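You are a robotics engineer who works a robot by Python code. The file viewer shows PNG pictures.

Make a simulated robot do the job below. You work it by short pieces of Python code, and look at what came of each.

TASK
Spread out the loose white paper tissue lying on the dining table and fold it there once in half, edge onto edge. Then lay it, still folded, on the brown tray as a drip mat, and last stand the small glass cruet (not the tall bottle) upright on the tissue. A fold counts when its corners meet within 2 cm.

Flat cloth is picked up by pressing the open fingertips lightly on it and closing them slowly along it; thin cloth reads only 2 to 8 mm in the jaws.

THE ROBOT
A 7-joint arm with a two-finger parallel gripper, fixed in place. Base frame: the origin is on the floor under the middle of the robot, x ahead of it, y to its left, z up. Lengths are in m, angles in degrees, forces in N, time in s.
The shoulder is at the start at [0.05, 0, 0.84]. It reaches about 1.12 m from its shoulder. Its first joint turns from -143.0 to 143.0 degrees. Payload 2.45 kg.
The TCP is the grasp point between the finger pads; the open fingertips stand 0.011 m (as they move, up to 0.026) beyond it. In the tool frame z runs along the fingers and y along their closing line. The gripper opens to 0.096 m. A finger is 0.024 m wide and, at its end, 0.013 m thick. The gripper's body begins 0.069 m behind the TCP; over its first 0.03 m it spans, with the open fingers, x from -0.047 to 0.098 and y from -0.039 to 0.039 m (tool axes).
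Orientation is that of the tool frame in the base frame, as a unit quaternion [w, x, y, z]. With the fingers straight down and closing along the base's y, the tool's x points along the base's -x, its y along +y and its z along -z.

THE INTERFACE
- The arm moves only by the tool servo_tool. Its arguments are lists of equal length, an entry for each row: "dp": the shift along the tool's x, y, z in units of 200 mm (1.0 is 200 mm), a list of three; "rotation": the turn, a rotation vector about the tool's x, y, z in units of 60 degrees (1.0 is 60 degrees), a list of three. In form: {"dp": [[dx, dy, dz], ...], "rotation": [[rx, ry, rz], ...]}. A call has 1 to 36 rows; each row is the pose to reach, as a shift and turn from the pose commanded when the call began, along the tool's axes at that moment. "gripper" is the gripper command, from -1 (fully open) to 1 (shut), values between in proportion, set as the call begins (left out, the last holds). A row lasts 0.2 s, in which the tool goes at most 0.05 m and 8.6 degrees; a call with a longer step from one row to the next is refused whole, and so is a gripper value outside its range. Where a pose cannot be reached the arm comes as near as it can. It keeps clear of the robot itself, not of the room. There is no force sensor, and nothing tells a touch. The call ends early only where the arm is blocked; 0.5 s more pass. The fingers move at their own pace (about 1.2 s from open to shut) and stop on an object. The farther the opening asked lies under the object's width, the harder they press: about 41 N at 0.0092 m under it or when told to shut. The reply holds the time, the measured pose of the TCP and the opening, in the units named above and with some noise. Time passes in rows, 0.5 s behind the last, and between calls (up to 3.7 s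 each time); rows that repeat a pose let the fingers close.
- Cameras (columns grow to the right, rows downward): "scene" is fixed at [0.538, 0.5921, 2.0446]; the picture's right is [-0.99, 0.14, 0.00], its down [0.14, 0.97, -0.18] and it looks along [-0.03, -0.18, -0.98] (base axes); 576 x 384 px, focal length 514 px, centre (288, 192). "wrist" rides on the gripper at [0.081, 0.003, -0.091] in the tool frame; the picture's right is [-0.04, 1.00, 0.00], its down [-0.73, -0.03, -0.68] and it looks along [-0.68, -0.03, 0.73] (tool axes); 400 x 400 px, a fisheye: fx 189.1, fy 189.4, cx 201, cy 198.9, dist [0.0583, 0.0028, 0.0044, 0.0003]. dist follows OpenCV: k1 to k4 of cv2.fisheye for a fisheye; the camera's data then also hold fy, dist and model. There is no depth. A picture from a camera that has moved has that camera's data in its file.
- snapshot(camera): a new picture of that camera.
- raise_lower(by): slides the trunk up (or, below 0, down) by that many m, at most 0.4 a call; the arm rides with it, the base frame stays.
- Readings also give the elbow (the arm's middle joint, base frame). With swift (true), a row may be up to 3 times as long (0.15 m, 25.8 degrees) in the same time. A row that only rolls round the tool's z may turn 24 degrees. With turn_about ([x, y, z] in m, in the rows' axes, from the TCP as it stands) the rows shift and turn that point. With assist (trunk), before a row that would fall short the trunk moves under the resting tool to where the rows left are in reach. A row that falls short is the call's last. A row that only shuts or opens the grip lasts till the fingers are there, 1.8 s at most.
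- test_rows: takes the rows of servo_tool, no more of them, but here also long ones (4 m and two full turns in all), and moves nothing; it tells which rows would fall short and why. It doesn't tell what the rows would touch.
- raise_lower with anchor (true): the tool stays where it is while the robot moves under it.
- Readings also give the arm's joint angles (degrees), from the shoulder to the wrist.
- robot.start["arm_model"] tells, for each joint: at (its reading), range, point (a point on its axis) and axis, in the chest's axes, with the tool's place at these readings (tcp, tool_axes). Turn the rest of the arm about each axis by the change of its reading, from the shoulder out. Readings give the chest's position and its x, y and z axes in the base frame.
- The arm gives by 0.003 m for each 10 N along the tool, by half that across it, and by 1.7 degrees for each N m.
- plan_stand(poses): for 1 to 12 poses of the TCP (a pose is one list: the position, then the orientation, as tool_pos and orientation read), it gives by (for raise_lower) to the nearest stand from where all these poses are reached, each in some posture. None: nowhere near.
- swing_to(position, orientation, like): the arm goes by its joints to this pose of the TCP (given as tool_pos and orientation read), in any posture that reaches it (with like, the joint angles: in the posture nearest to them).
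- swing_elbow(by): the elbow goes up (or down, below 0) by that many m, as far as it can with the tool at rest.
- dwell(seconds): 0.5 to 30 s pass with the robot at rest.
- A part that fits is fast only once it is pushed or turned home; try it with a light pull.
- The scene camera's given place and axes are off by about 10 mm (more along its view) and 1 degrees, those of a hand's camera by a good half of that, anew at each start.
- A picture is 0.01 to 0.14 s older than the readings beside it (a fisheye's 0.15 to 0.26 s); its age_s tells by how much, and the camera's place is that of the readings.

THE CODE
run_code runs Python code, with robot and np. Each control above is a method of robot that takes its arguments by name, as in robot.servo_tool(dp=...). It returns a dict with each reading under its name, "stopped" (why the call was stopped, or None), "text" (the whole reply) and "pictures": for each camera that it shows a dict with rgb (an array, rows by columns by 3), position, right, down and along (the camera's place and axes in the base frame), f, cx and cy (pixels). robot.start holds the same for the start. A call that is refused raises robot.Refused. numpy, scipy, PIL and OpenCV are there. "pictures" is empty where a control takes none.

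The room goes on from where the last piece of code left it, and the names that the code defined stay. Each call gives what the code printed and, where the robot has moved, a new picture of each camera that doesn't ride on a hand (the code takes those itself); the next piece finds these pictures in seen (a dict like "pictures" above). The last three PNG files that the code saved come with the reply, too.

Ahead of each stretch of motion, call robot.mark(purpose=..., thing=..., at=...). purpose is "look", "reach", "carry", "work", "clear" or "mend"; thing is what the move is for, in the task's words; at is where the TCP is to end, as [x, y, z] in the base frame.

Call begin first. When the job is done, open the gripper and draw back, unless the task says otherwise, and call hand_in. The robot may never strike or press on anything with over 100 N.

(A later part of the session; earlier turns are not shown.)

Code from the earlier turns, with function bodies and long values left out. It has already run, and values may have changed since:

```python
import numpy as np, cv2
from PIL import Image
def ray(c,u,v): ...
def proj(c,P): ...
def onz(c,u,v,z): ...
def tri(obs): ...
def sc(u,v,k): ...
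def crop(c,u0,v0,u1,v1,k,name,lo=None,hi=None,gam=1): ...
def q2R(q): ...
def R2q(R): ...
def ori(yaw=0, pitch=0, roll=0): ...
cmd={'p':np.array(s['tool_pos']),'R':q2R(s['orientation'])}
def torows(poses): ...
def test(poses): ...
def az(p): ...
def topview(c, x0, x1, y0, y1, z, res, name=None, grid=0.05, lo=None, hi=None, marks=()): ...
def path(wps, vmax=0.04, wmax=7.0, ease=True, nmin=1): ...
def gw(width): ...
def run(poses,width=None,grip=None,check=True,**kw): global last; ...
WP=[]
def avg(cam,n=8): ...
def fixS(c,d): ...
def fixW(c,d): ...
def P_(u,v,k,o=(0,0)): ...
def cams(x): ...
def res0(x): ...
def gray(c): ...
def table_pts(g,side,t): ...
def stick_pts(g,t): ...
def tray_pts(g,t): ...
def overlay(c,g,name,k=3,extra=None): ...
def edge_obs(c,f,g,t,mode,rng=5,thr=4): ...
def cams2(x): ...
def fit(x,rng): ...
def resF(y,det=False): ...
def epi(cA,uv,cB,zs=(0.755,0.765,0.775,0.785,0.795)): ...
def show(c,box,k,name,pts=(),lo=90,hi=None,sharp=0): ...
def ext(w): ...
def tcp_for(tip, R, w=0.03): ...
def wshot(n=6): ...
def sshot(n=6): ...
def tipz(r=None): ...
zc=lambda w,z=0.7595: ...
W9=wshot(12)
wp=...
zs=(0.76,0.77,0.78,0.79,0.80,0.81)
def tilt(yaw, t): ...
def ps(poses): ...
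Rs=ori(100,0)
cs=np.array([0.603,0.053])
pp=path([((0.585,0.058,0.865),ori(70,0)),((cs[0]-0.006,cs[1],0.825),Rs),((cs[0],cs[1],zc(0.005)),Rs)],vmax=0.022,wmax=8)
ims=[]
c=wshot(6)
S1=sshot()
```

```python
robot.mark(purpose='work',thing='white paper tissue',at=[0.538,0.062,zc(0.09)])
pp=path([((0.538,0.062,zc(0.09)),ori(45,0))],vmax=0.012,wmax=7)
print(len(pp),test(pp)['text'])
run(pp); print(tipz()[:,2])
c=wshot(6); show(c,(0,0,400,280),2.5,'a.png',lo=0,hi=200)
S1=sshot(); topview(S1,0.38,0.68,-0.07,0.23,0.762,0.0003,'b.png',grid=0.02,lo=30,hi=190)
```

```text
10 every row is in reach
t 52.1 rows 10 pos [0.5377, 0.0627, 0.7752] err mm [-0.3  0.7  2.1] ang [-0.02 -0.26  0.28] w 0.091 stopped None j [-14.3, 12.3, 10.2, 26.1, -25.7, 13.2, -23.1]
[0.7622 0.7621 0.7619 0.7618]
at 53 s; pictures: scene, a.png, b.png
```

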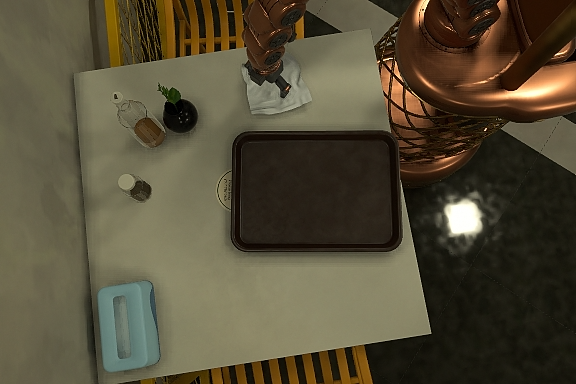

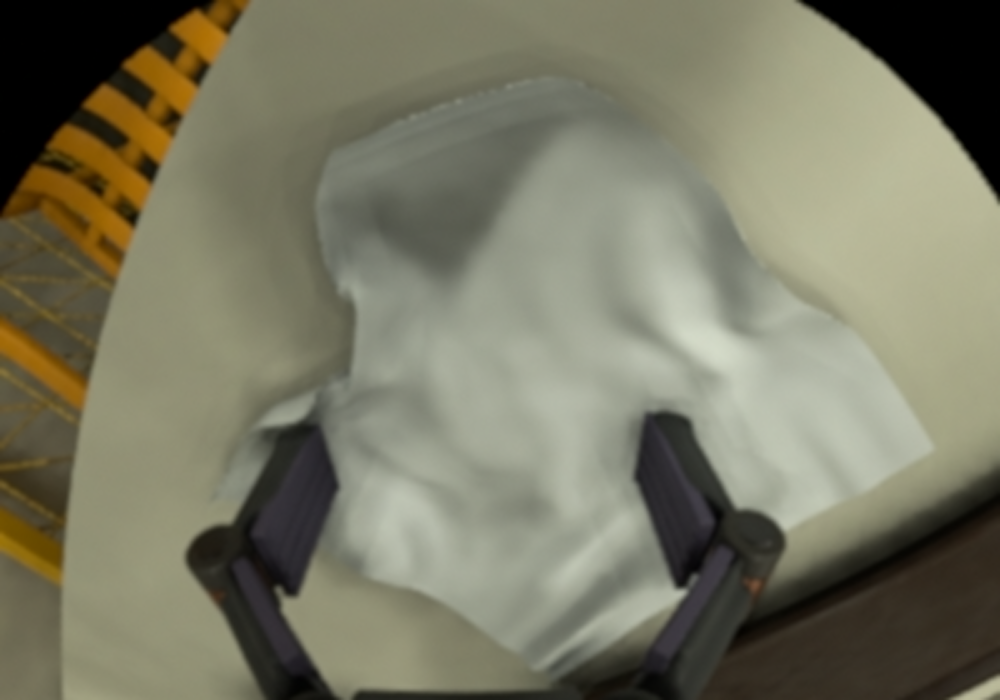

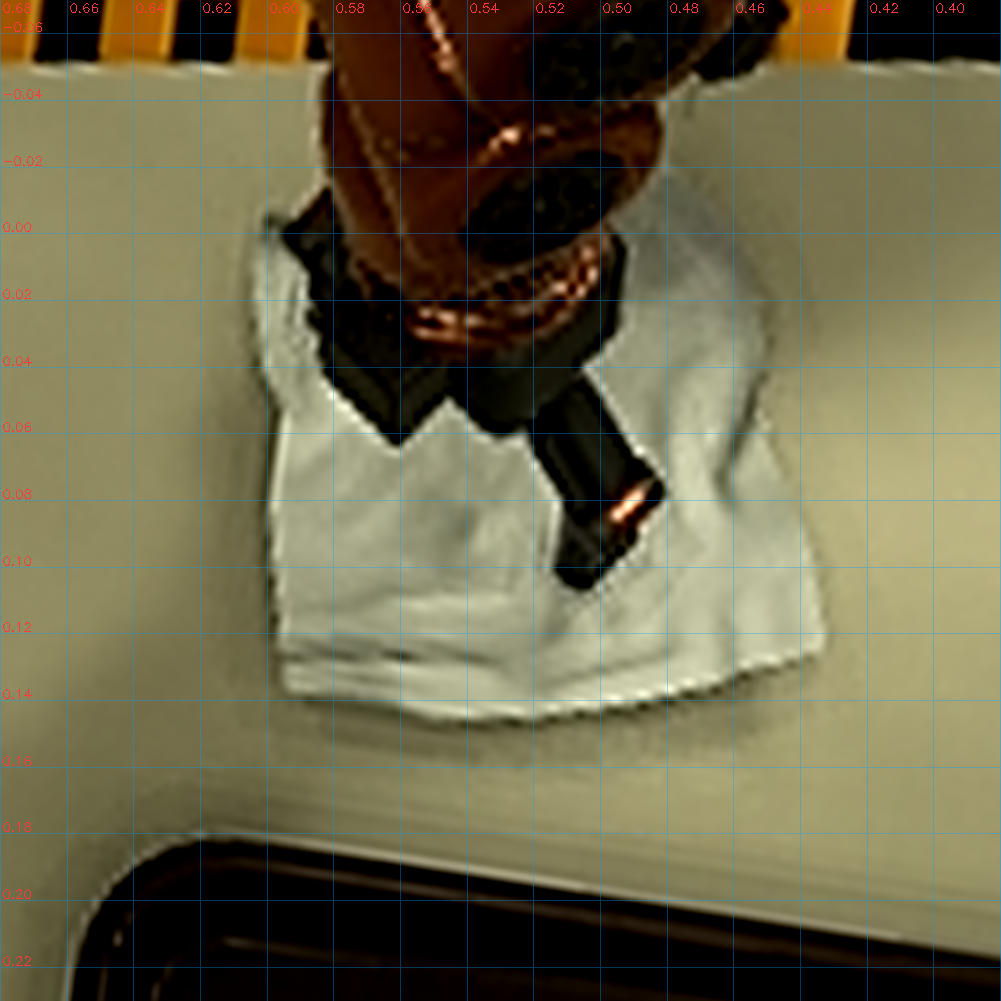

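```python
robot.mark(purpose='clear',thing='white paper tissue',at=[0.53,0.03,0.88])
p=cmd['p'].copy(); R=cmd['R']
pp=path([(p+[0,0,0.03],R),(p+[0,0,0.075],R),((0.535,0.025,0.885),ori(55,0))],vmax=0.018)
run(pp)
W10=wshot(12); S1=sshot(12)
show(W10,(60,60,340,260),4,'a.png',lo=30,sharp=1.0)
topview(S1,0.38,0.68,-0.07,0.23,0.762,0.0003,'b.png',grid=0.02,lo=30,hi=190)
topview(W10,0.38,0.68,-0.07,0.23,0.762,0.0003,'c.png',grid=0.02,lo=30,hi=190)
```

```text
t 54.7 rows 9 pos [0.5345, 0.0245, 0.8847] err mm [-0.5 -0.5 -0.3] ang [-0.1  -0.05  0.03] w 0.09 stopped None j [-14.2, 8.3, 13.7, 24.4, -29.4, 19.5, -36.6]
at 55 s; pictures: scene, a.png, b.png, c.png
```

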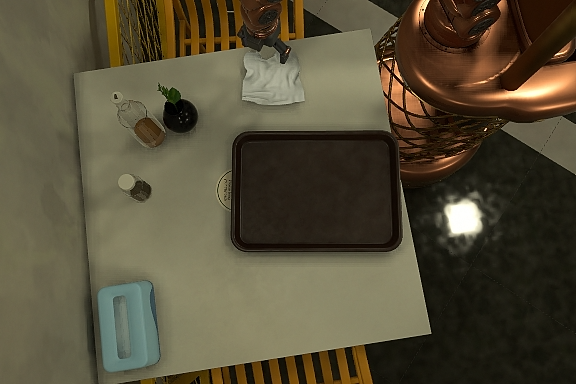

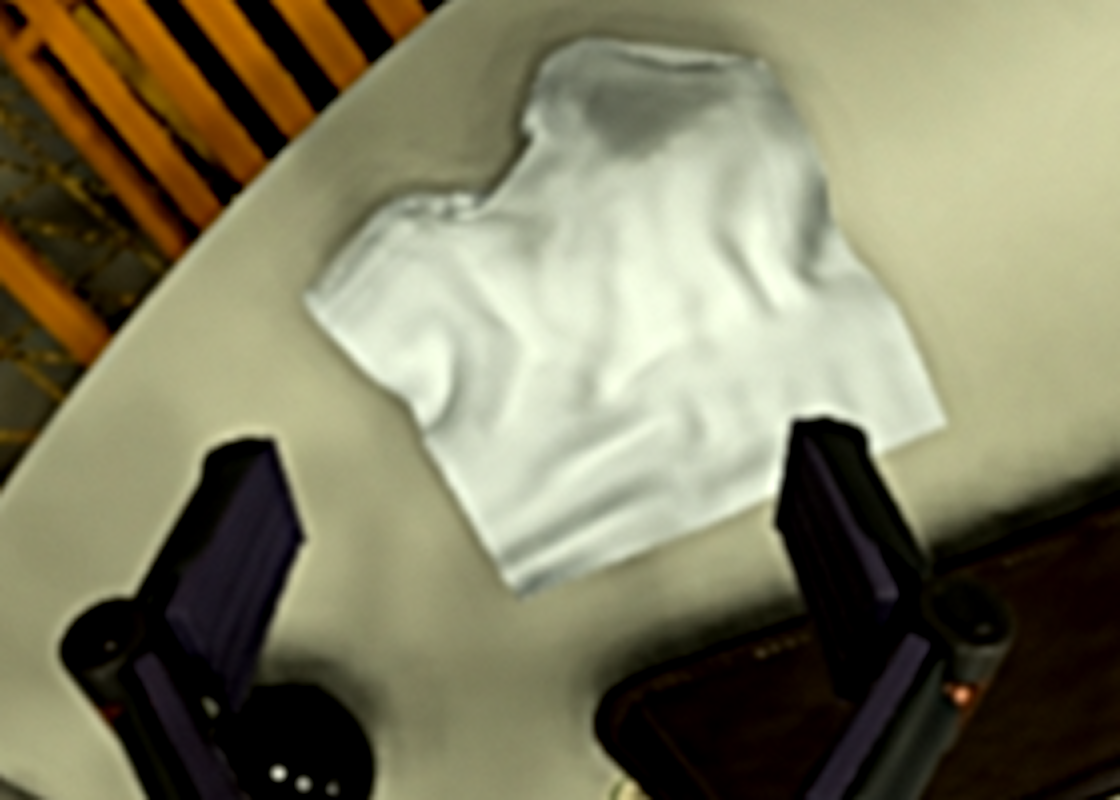

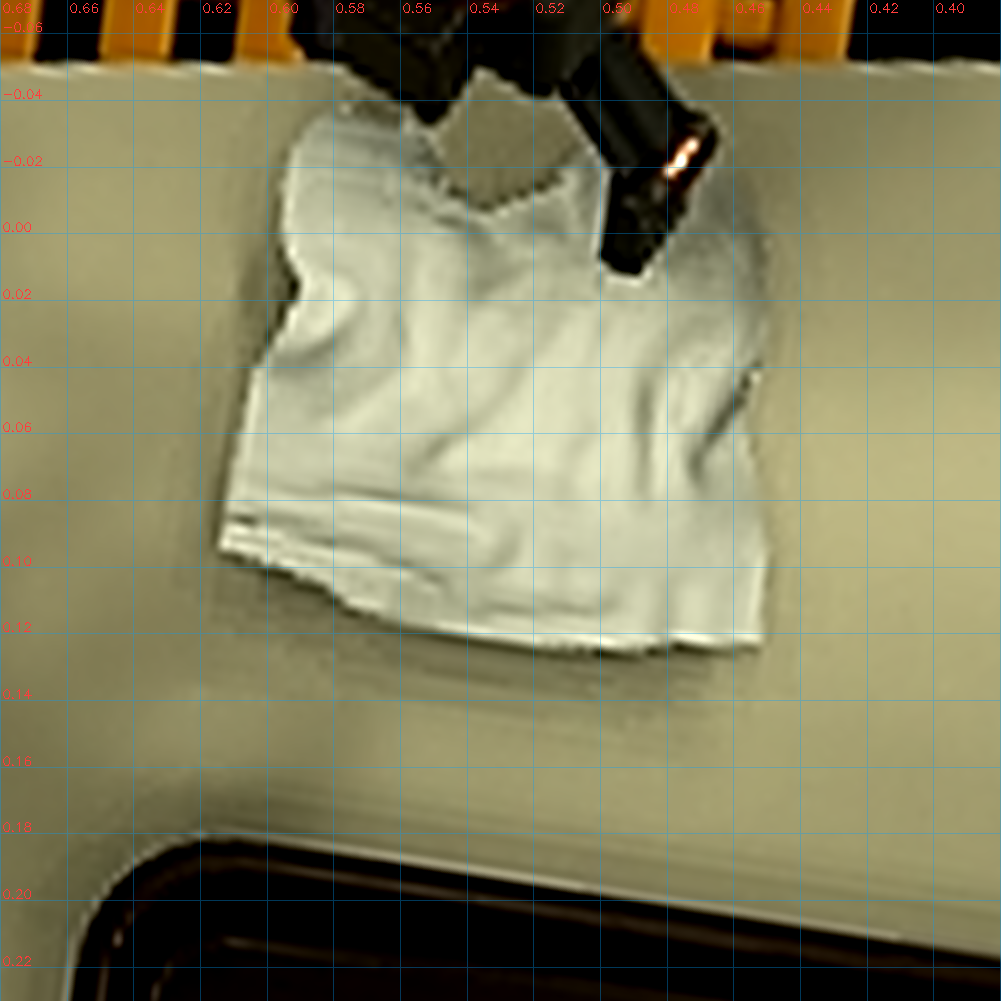

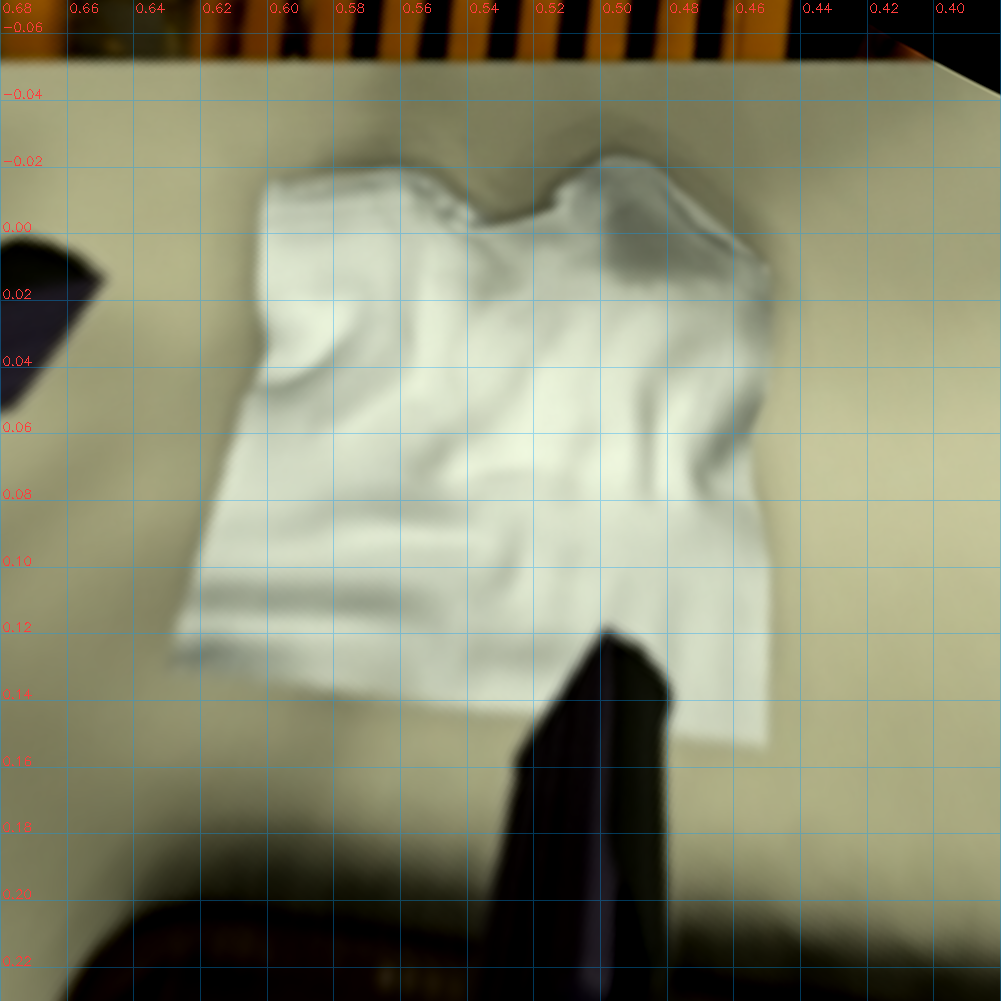

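```python
Rs=ori(91,0); cs=np.array([0.529,-0.009])
robot.mark(purpose='work',thing='white paper tissue',at=[cs[0],cs[1],zc(0.045)])
pp=path([((cs[0]+0.002,cs[1]+0.006,0.835),Rs),((cs[0],cs[1],zc(0.045)),Rs)],vmax=0.02,wmax=8)
print(test(pp)['text'])
run(pp,width=0.044)
ims=[]; c=wshot(3); ims.append(show(c,(20,60,380,280),2.4,None,lo=0,hi=200)); print(tipz()[:,2])
Image.fromarray(np.vstack(ims)).save('a.png')
topview(c,0.42,0.64,-0.07,0.15,0.762,0.00025,'c.png',grid=0.02,lo=30,hi=190)
```

```text
every row is in reach
t 57.0 rows 9 pos [0.529, -0.01, 0.7866] err mm [ 0.  -1.   2.2] ang [-0.08  0.08 -0.19] w 0.0448 stopped None j [-10.6, 10.9, 17.4, 26.4, -42.8, 15.0, -67.7]
[0.7617 0.7617 0.7617 0.7618]
at 57 s; pictures: scene, a.png, c.png
```

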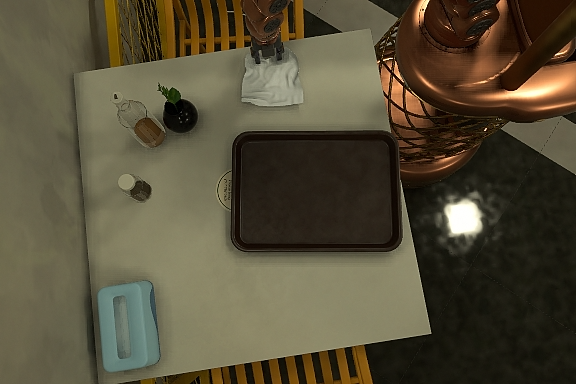

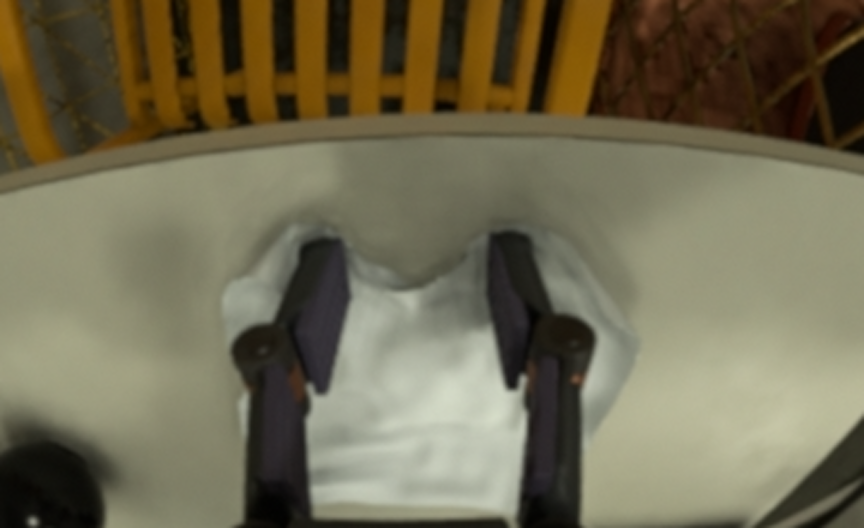

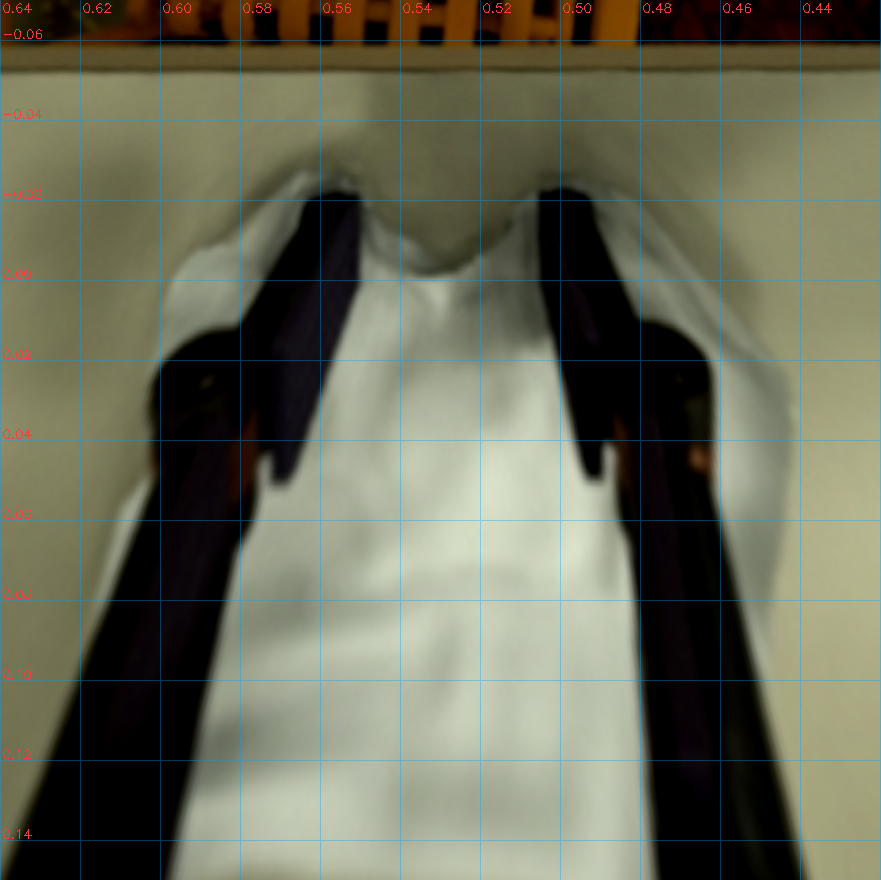

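```python
run([((cs[0],cs[1],zc(w_,0.760)),Rs) for w_ in (0.06,0.074,0.084,0.088)],width=0.088); c=wshot(6); print(tipz()[:,2])
show(c,(20,60,380,280),2.8,'a.png',lo=0,hi=200)
S1=sshot(); topview(S1,0.40,0.66,-0.07,0.19,0.762,0.0003,'b.png',grid=0.02,lo=30,hi=190)
topview(c,0.42,0.64,-0.07,0.15,0.762,0.00025,'c.png',grid=0.02,lo=30,hi=190)
```

```text
t 58.3 rows 4 pos [0.5293, -0.0088, 0.7754] err mm [0.3 0.2 0.9] ang [ 0.08 -0.08 -0.11] w 0.0887 stopped None j [-10.1, 11.4, 17.1, 26.6, -43.0, 14.4, -67.4]
[0.7613 0.7613 0.7612 0.7611]
at 59 s; pictures: scene, a.png, b.png, c.png
```

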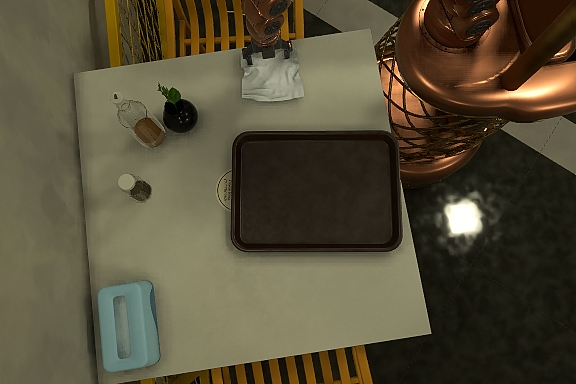

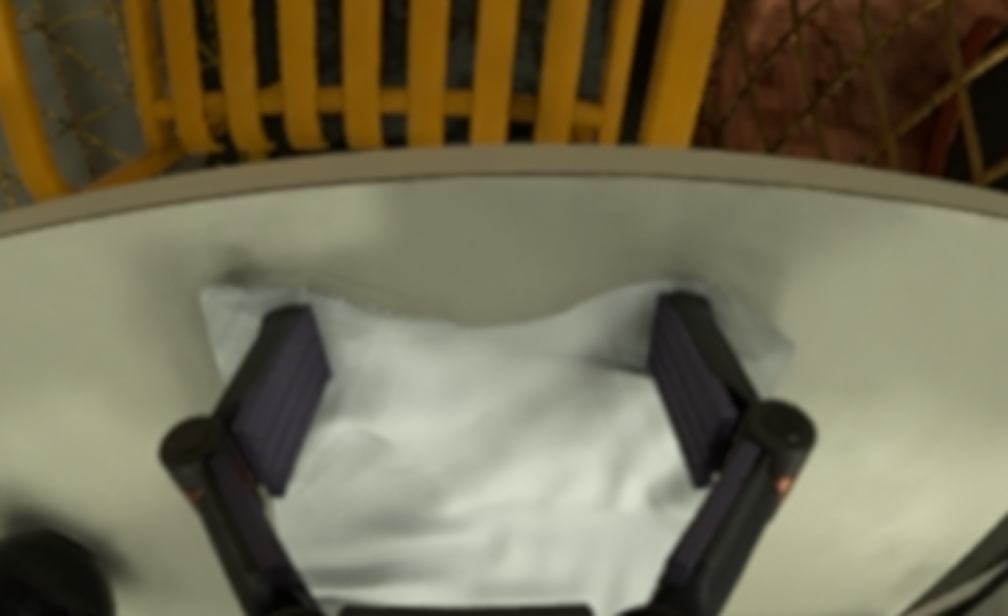

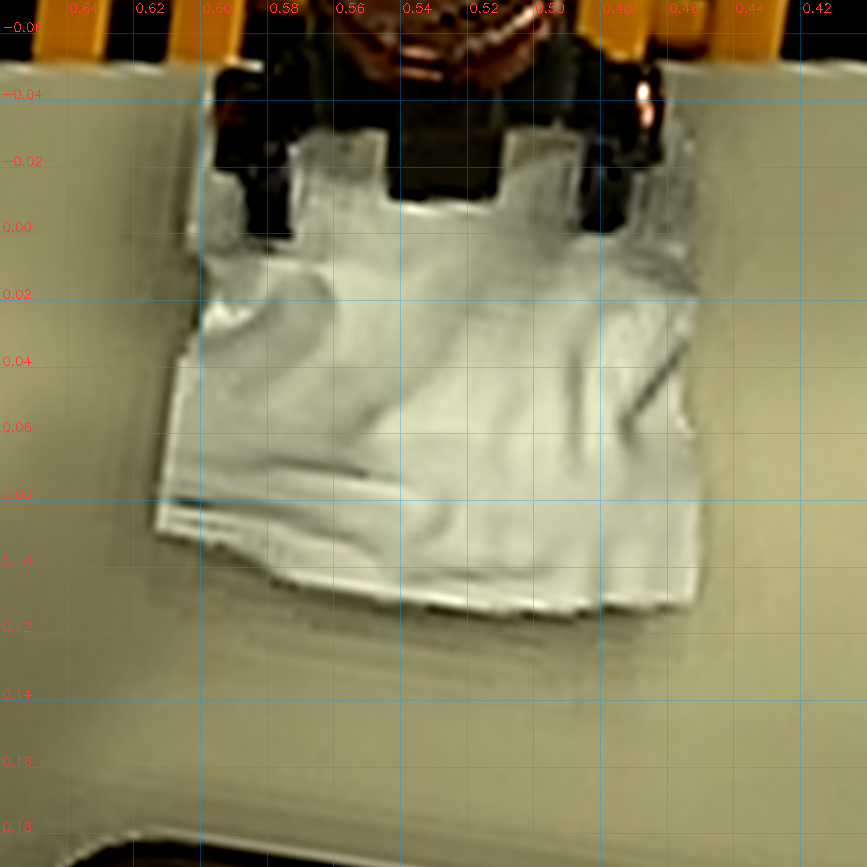

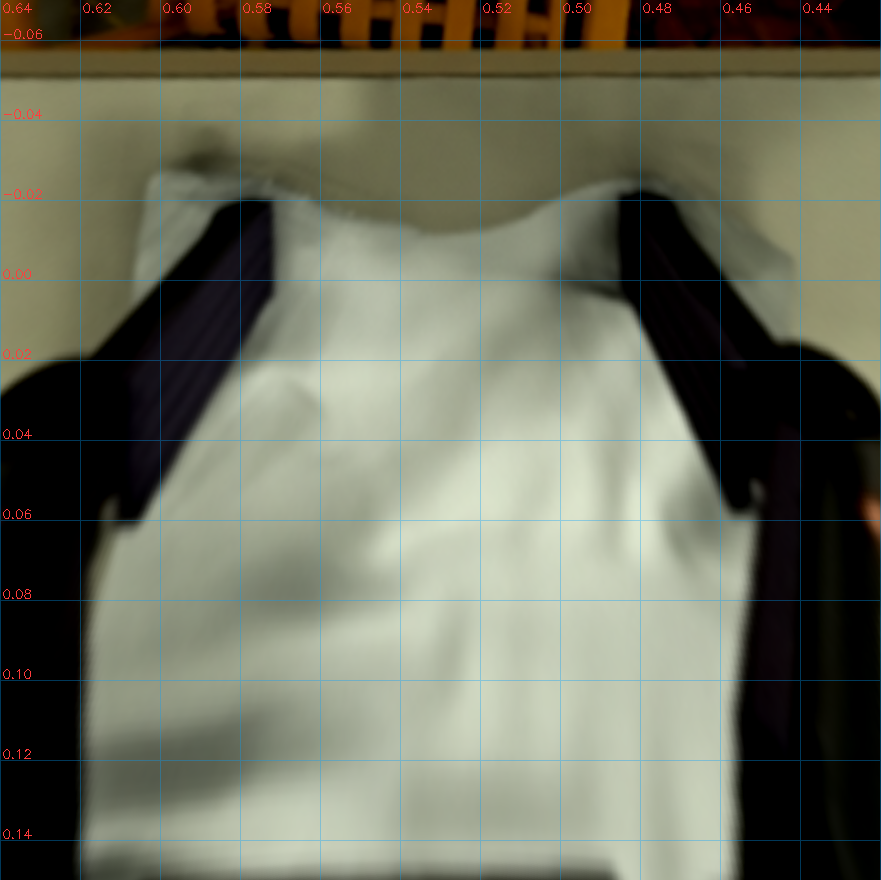

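```python
z=zc(0.088,0.760)
robot.mark(purpose='work',thing='white paper tissue',at=[0.448,0.076,z])
pp=path([((0.49,0.038,z),ori(50,0)),((0.448,0.076,z),ori(2,0))],vmax=0.014,wmax=7.5)
print(len(pp),test(pp)['text'])
run(pp); print(tipz()[:,2])
c=wshot(6); show(c,(0,40,400,280),2.5,'a.png',lo=0,hi=200)
S1=sshot(); topview(S1,0.36,0.66,-0.07,0.23,0.762,0.0003,'b.png',grid=0.02,lo=30,hi=190)
```

```text
15 every row is in reach
t 62.6 rows 15 pos [0.4488, 0.0754, 0.775] err mm [ 0.8 -0.6  0.5] ang [-0.46 -0.12 -0.05] w 0.0886 stopped None j [-11.1, 9.3, -0.2, 31.7, -0.3, 8.4, 9.5]
[0.7611 0.7611 0.7604 0.7604]
at 63 s; pictures: scene, a.png, b.png
```

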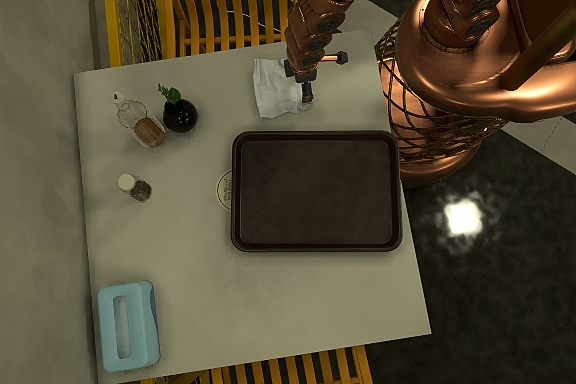

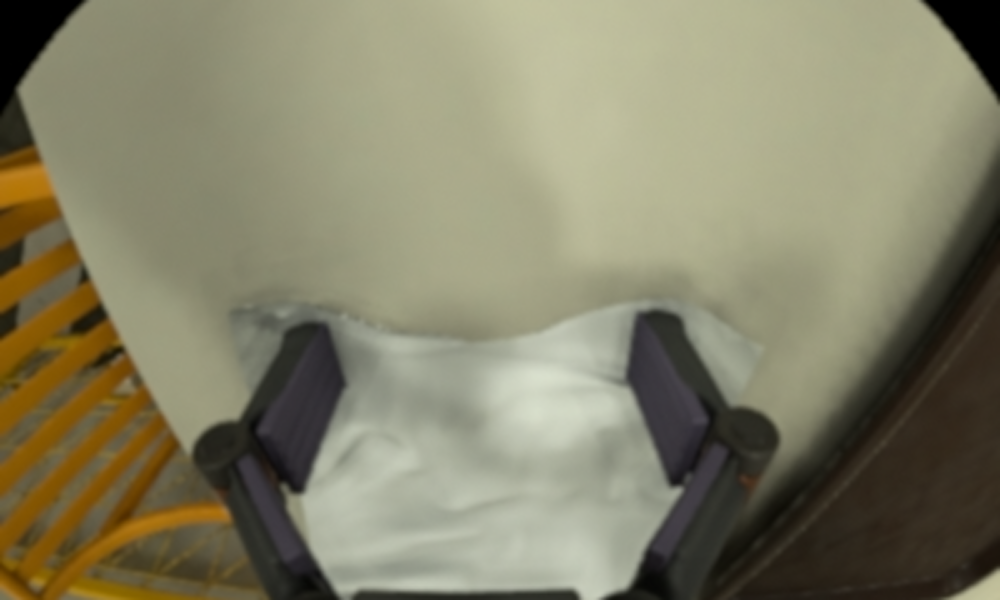

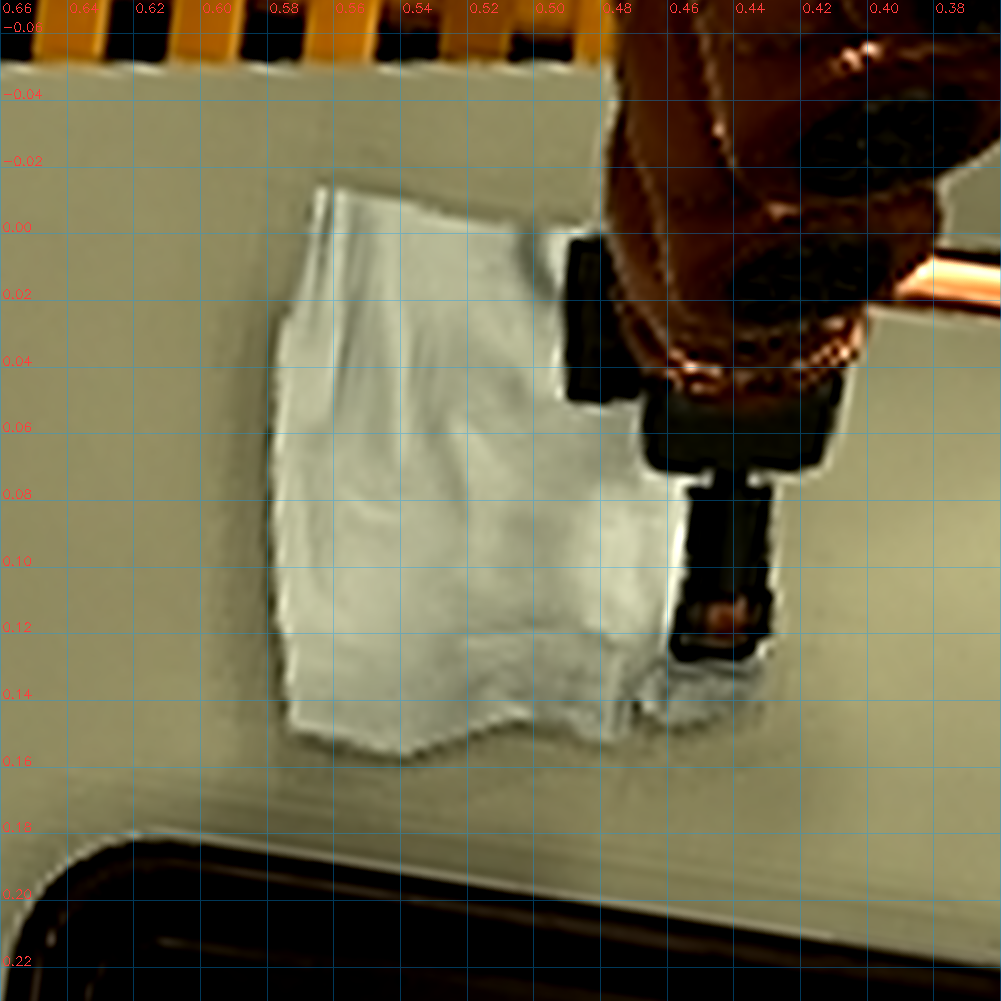

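```python
robot.mark(purpose='clear',thing='white paper tissue',at=[0.455,0.076,0.885])
p=cmd['p'].copy(); R=cmd['R']
run([(p+[0,0,dz],R) for dz in (0.004,0.010,0.018)])
c=wshot(3); a=show(c,(0,40,400,280),2.0,None,lo=0,hi=200)
run([(p+[dx,0,dz],R) for dx,dz in ((0,0.028),(0,0.042),(0.001,0.06),(0.003,0.08),(0.005,0.098),(0.007,0.11))],width=0.04)
W11=wshot(12); S1=sshot(12)
show(W11,(90,70,310,230),5,'a.png',lo=30,sharp=1.0)
topview(S1,0.36,0.66,-0.07,0.23,0.762,0.0003,'b.png',grid=0.02,lo=30,hi=190)
topview(W11,0.36,0.66,-0.07,0.23,0.762,0.0003,'c.png',grid=0.02,lo=30,hi=190)
```

```text
t 63.6 rows 3 pos [0.4472, 0.077, 0.7921] err mm [-0.8  1.  -0.4] ang [-0.11 -0.12 -0.17] w 0.0876 stopped None j [-11.1, 8.5, -0.1, 31.6, -0.3, 9.4, 9.4]
t 65.6 rows 6 pos [0.4566, 0.0768, 0.8844] err mm [ 1.6  0.8 -0.1] ang [ 0.12 -0.23 -0.05] w 0.0401 stopped None j [-11.4, 5.4, 1.3, 29.4, -3.3, 15.3, 11.0]
at 66 s; pictures: scene, a.png, b.png, c.png
```

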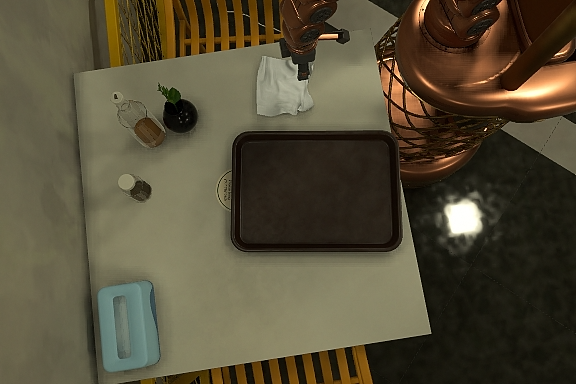

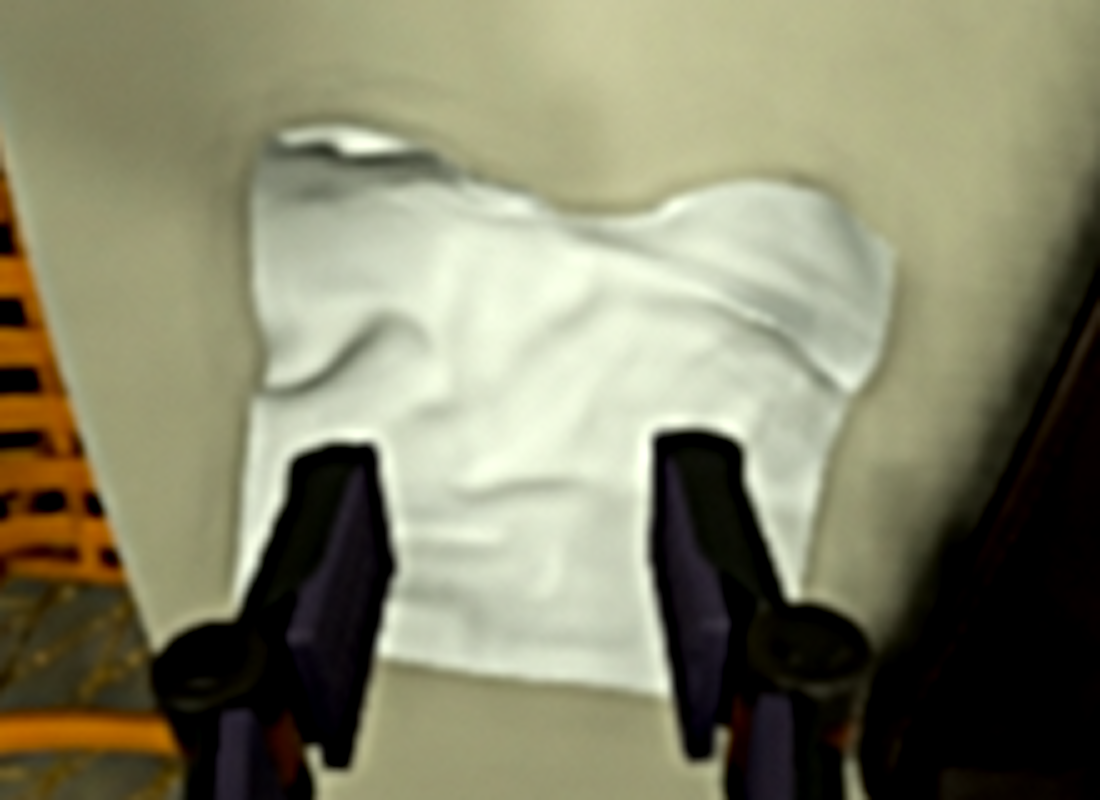

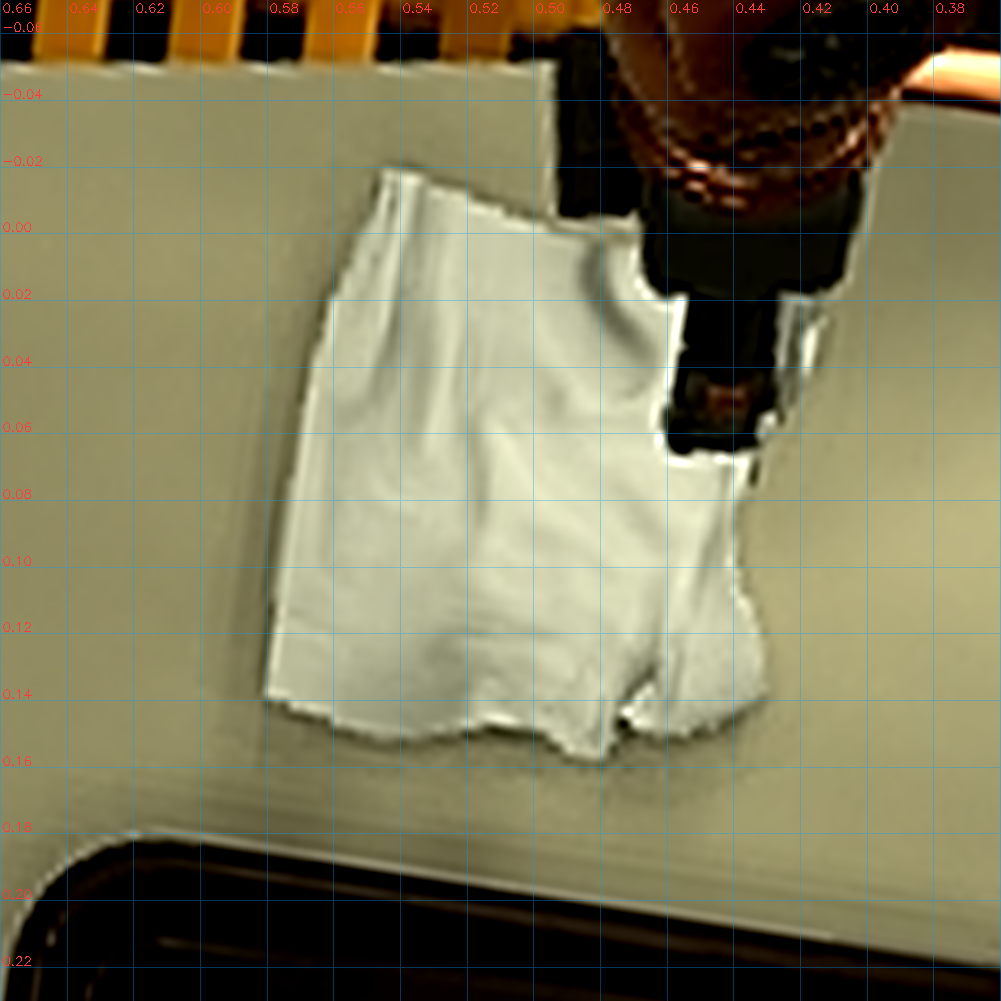

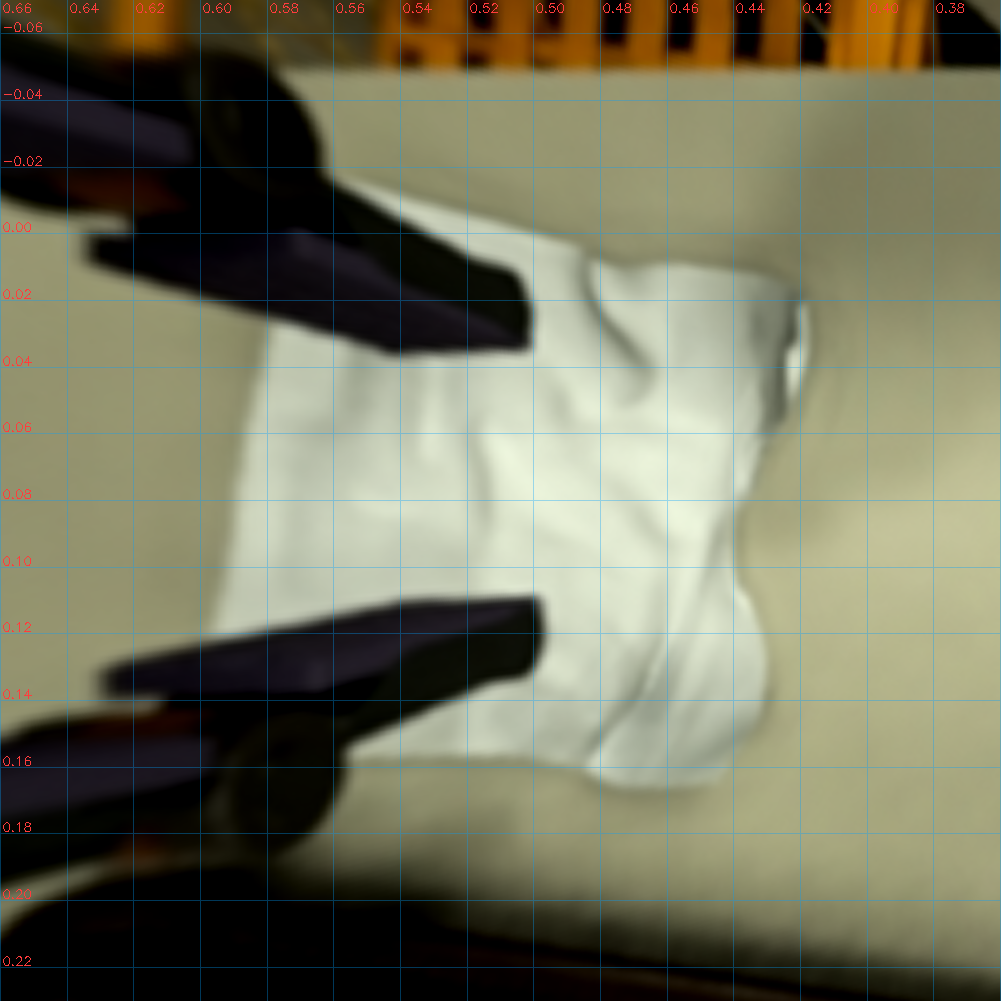

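```python
from scipy.ndimage import label, binary_fill_holes
def planeimg(c,x0,x1,y0,y1,z,res):
    xs=np.arange(x1,x0,-res); ys=np.arange(y0,y1,res)
    X,Y=np.meshgrid(xs,ys); P=np.stack([X.ravel(),Y.ravel(),np.full(X.size,z)],1)
    uv=proj(c,P).astype(np.float32)
    return cv2.remap(np.array(c['rgb'],np.float32),uv[:,0].reshape(X.shape),uv[:,1].reshape(X.shape),cv2.INTER_CUBIC),X,Y
def whiteness(im): return im[...,2]/np.maximum(im[...,1],1)
for nm,c in (('S',S1),('W',W11)):
    im,X,Y=planeimg(c,0.36,0.66,-0.04,0.19,0.765,0.0005); wv=whiteness(im)
    print(nm,np.percentile(wv[im.mean(2)>60],[5,25,50,70,80,95]).round(3))
ims=[]
for z in (0.762,0.770,0.778,0.786):
    a,_,_=planeimg(S1,0.39,0.62,-0.04,0.19,z,0.00042); b,_,_=planeimg(W11,0.39,0.62,-0.04,0.19,z,0.00042)
    a=np.clip((a[...,2]-60)/110,0,1); b=np.clip((b[...,2]-70)/105,0,1)
    im=(np.stack([a,b,b],2)*255).astype(np.uint8).copy(); cv2.putText(im,str(z),(5,20),0,0.7,(255,255,0),2); ims.append(im)
Image.fromarray(np.vstack([np.hstack(ims[:2]),np.hstack(ims[2:])])).save('a.png')
show(S1,(250,48,322,122),14,'b.png',lo=60)
```

```text
S [0.768 0.773 0.776 0.835 0.857 0.868]
W [0.809 0.814 0.82  0.901 0.912 0.916]
at 66 s; pictures: a.png, b.png
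```

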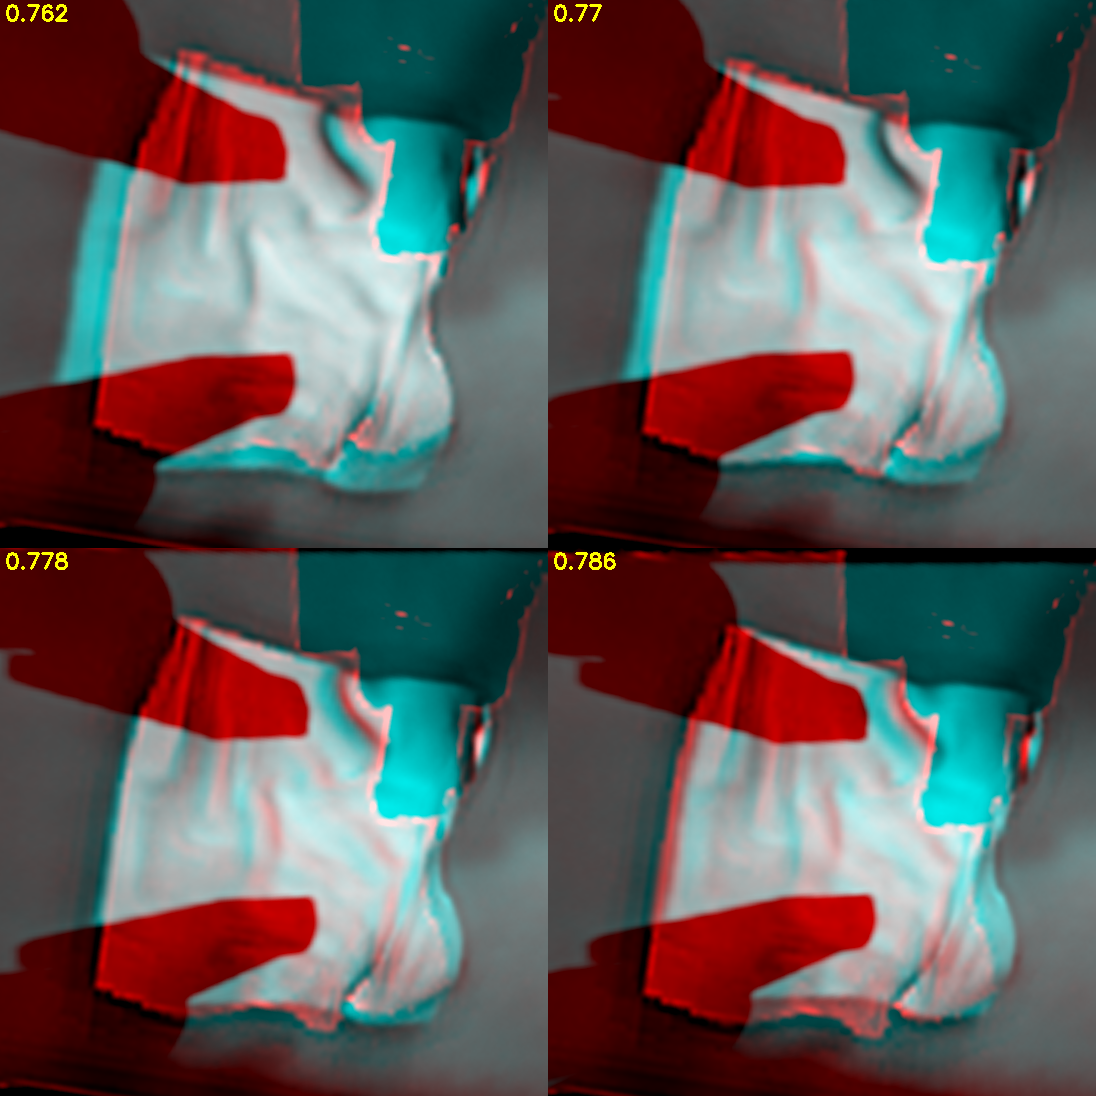

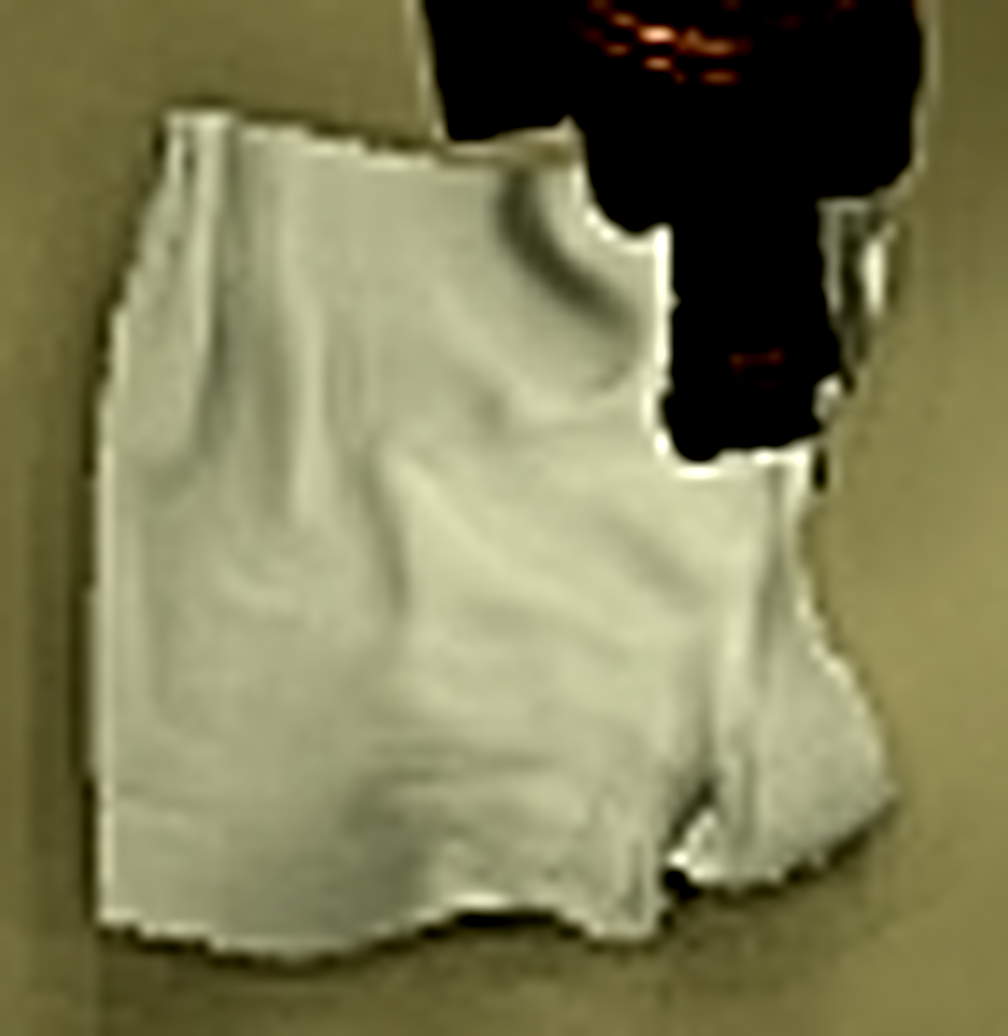

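```python
def deconv(c,sig=1.5,it=25):
    im=np.array(c['rgb'],np.float32)+1; im=(im/255)**2.2; est=im.copy()
    for i in range(it):
        est*=cv2.GaussianBlur(im/np.maximum(cv2.GaussianBlur(est,(0,0),sig),1e-6),(0,0),sig)
    d=dict(c); d['rgb']=est**(1/2.2)*255; return d
W11=wshot(40)
show(deconv(W11),(130,85,280,165),8,'a.png',lo=70)
print([ (i,w_['tcp'].round(3).tolist(),w_['w']) for i,w_ in enumerate(WP)][-8:])
show(deconv(WP[-3],it=10),(75,110,325,210),5,'b.png',lo=60)
show(deconv(WP[-4],it=15),(75,140,325,240),5,'c.png',lo=60)
```

```text
[(19, [0.538, 0.063, 0.775], 0.091), (20, [0.534, 0.024, 0.885], 0.09), (21, [0.529, -0.01, 0.787], 0.0448), (22, [0.529, -0.009, 0.775], 0.0887), (23, [0.449, 0.075, 0.775], 0.0886), (24, [0.447, 0.077, 0.792], 0.0876), (25, [0.457, 0.077, 0.884], 0.0401), (26, [0.457, 0.077, 0.884], 0.0401)]
at 66 s; pictures: a.png, b.png, c.png
```

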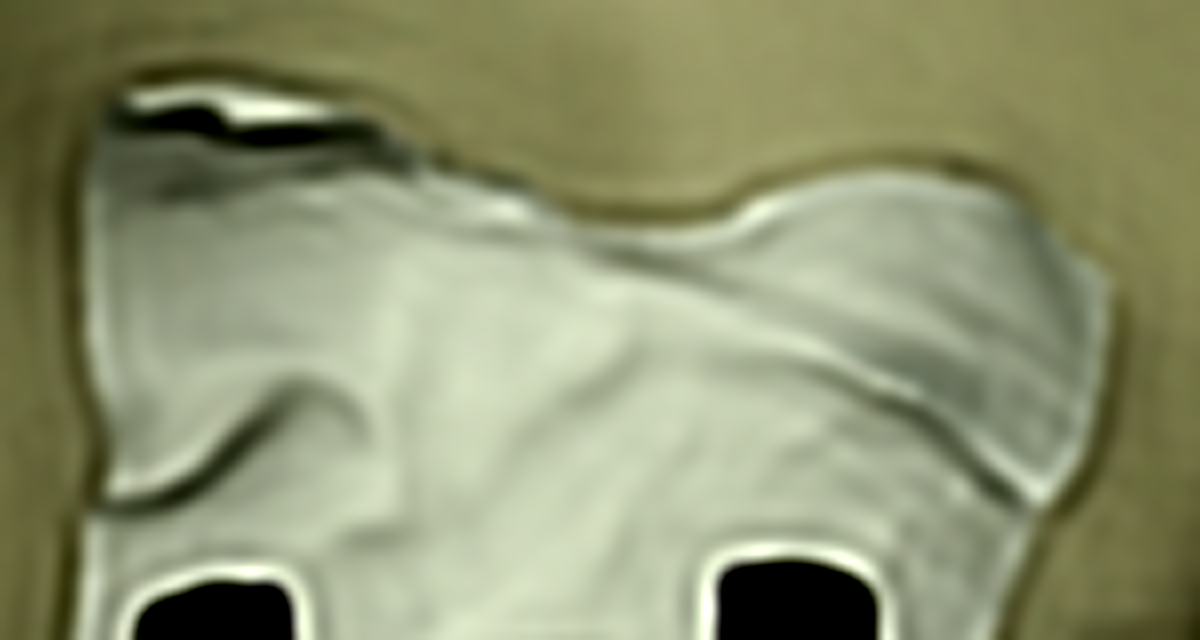

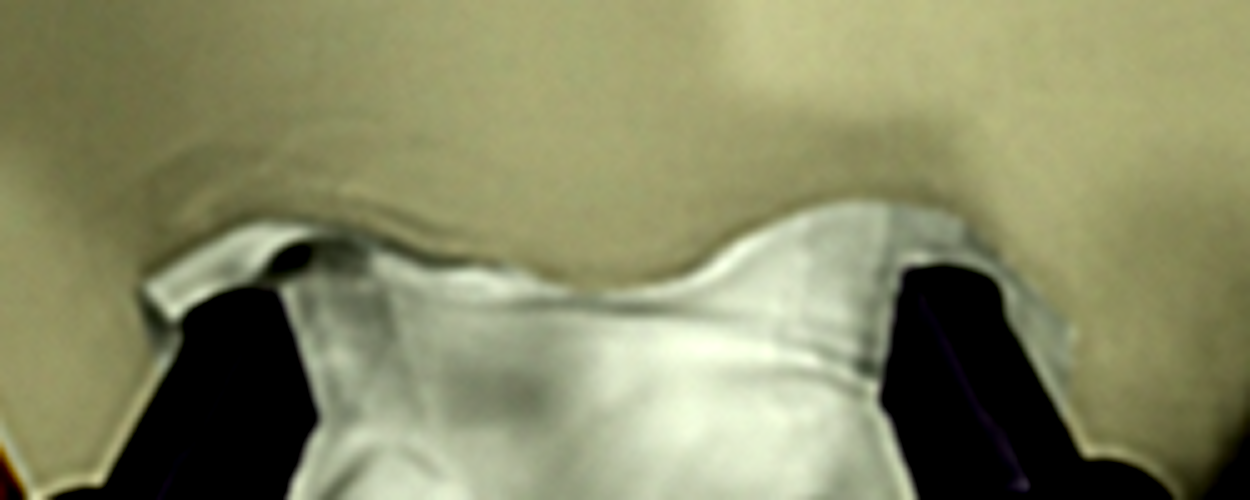

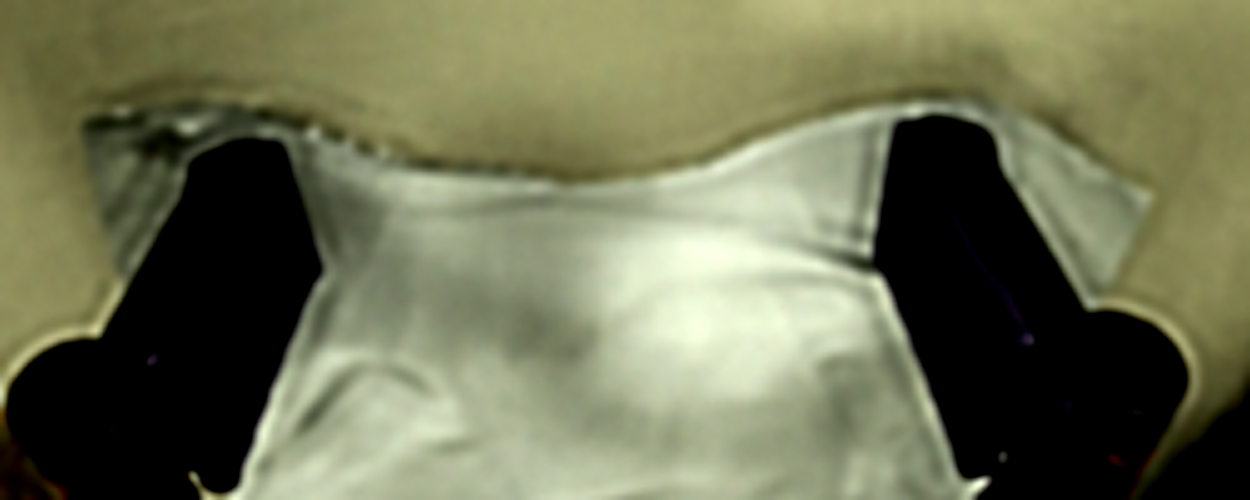

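```python
Rs=ori(75,0); cs=np.array([0.467,0.121])
robot.mark(purpose='work',thing='white paper tissue',at=[cs[0],cs[1],zc(0.04,0.76)])
pp=path([((cs[0],cs[1],0.83),Rs),((cs[0],cs[1],zc(0.04,0.7605)),Rs)],vmax=0.02,wmax=8)
print(test(pp)['text'])
run(pp)
ims=[]; c=wshot(4); ims.append(show(c,(20,40,380,260),2.6,None,lo=0,hi=200)); print(tipz()[:,2])
run([((cs[0],cs[1],zc(w_,0.7597)),Rs) for w_ in (0.055,0.068,0.078,0.082)],width=0.082); c=wshot(6); print(tipz()[:,2]); ims.append(show(c,(20,40,380,260),2.6,None,lo=0,hi=200))
Image.fromarray(np.vstack(ims)).save('a.png')
S1=sshot(); topview(S1,0.36,0.66,-0.07,0.23,0.762,0.0003,'b.png',grid=0.02,lo=30,hi=190)
topview(c,0.36,0.66,-0.07,0.23,0.762,0.0003,'c.png',grid=0.02,lo=30,hi=190)
```

```text
every row is in reach
t 69.5 rows 15 pos [0.4674, 0.1213, 0.7864] err mm [0.4 0.3 0.5] ang [ 0.02  0.16 -0.11] w 0.0401 stopped None j [-20.6, 9.7, 9.4, 29.7, -29.7, 11.5, -38.5]
[0.761  0.761  0.7611 0.7611]
t 70.9 rows 4 pos [0.466, 0.1228, 0.7766] err mm [-1.   1.8 -0.2] ang [ 0.16 -0.02  0.05] w 0.0829 stopped None j [-20.4, 10.1, 9.1, 29.9, -29.8, 10.9, -38.3]
[0.7599 0.7598 0.7599 0.7599]
at 71 s; pictures: scene, a.png, b.png, c.png
```

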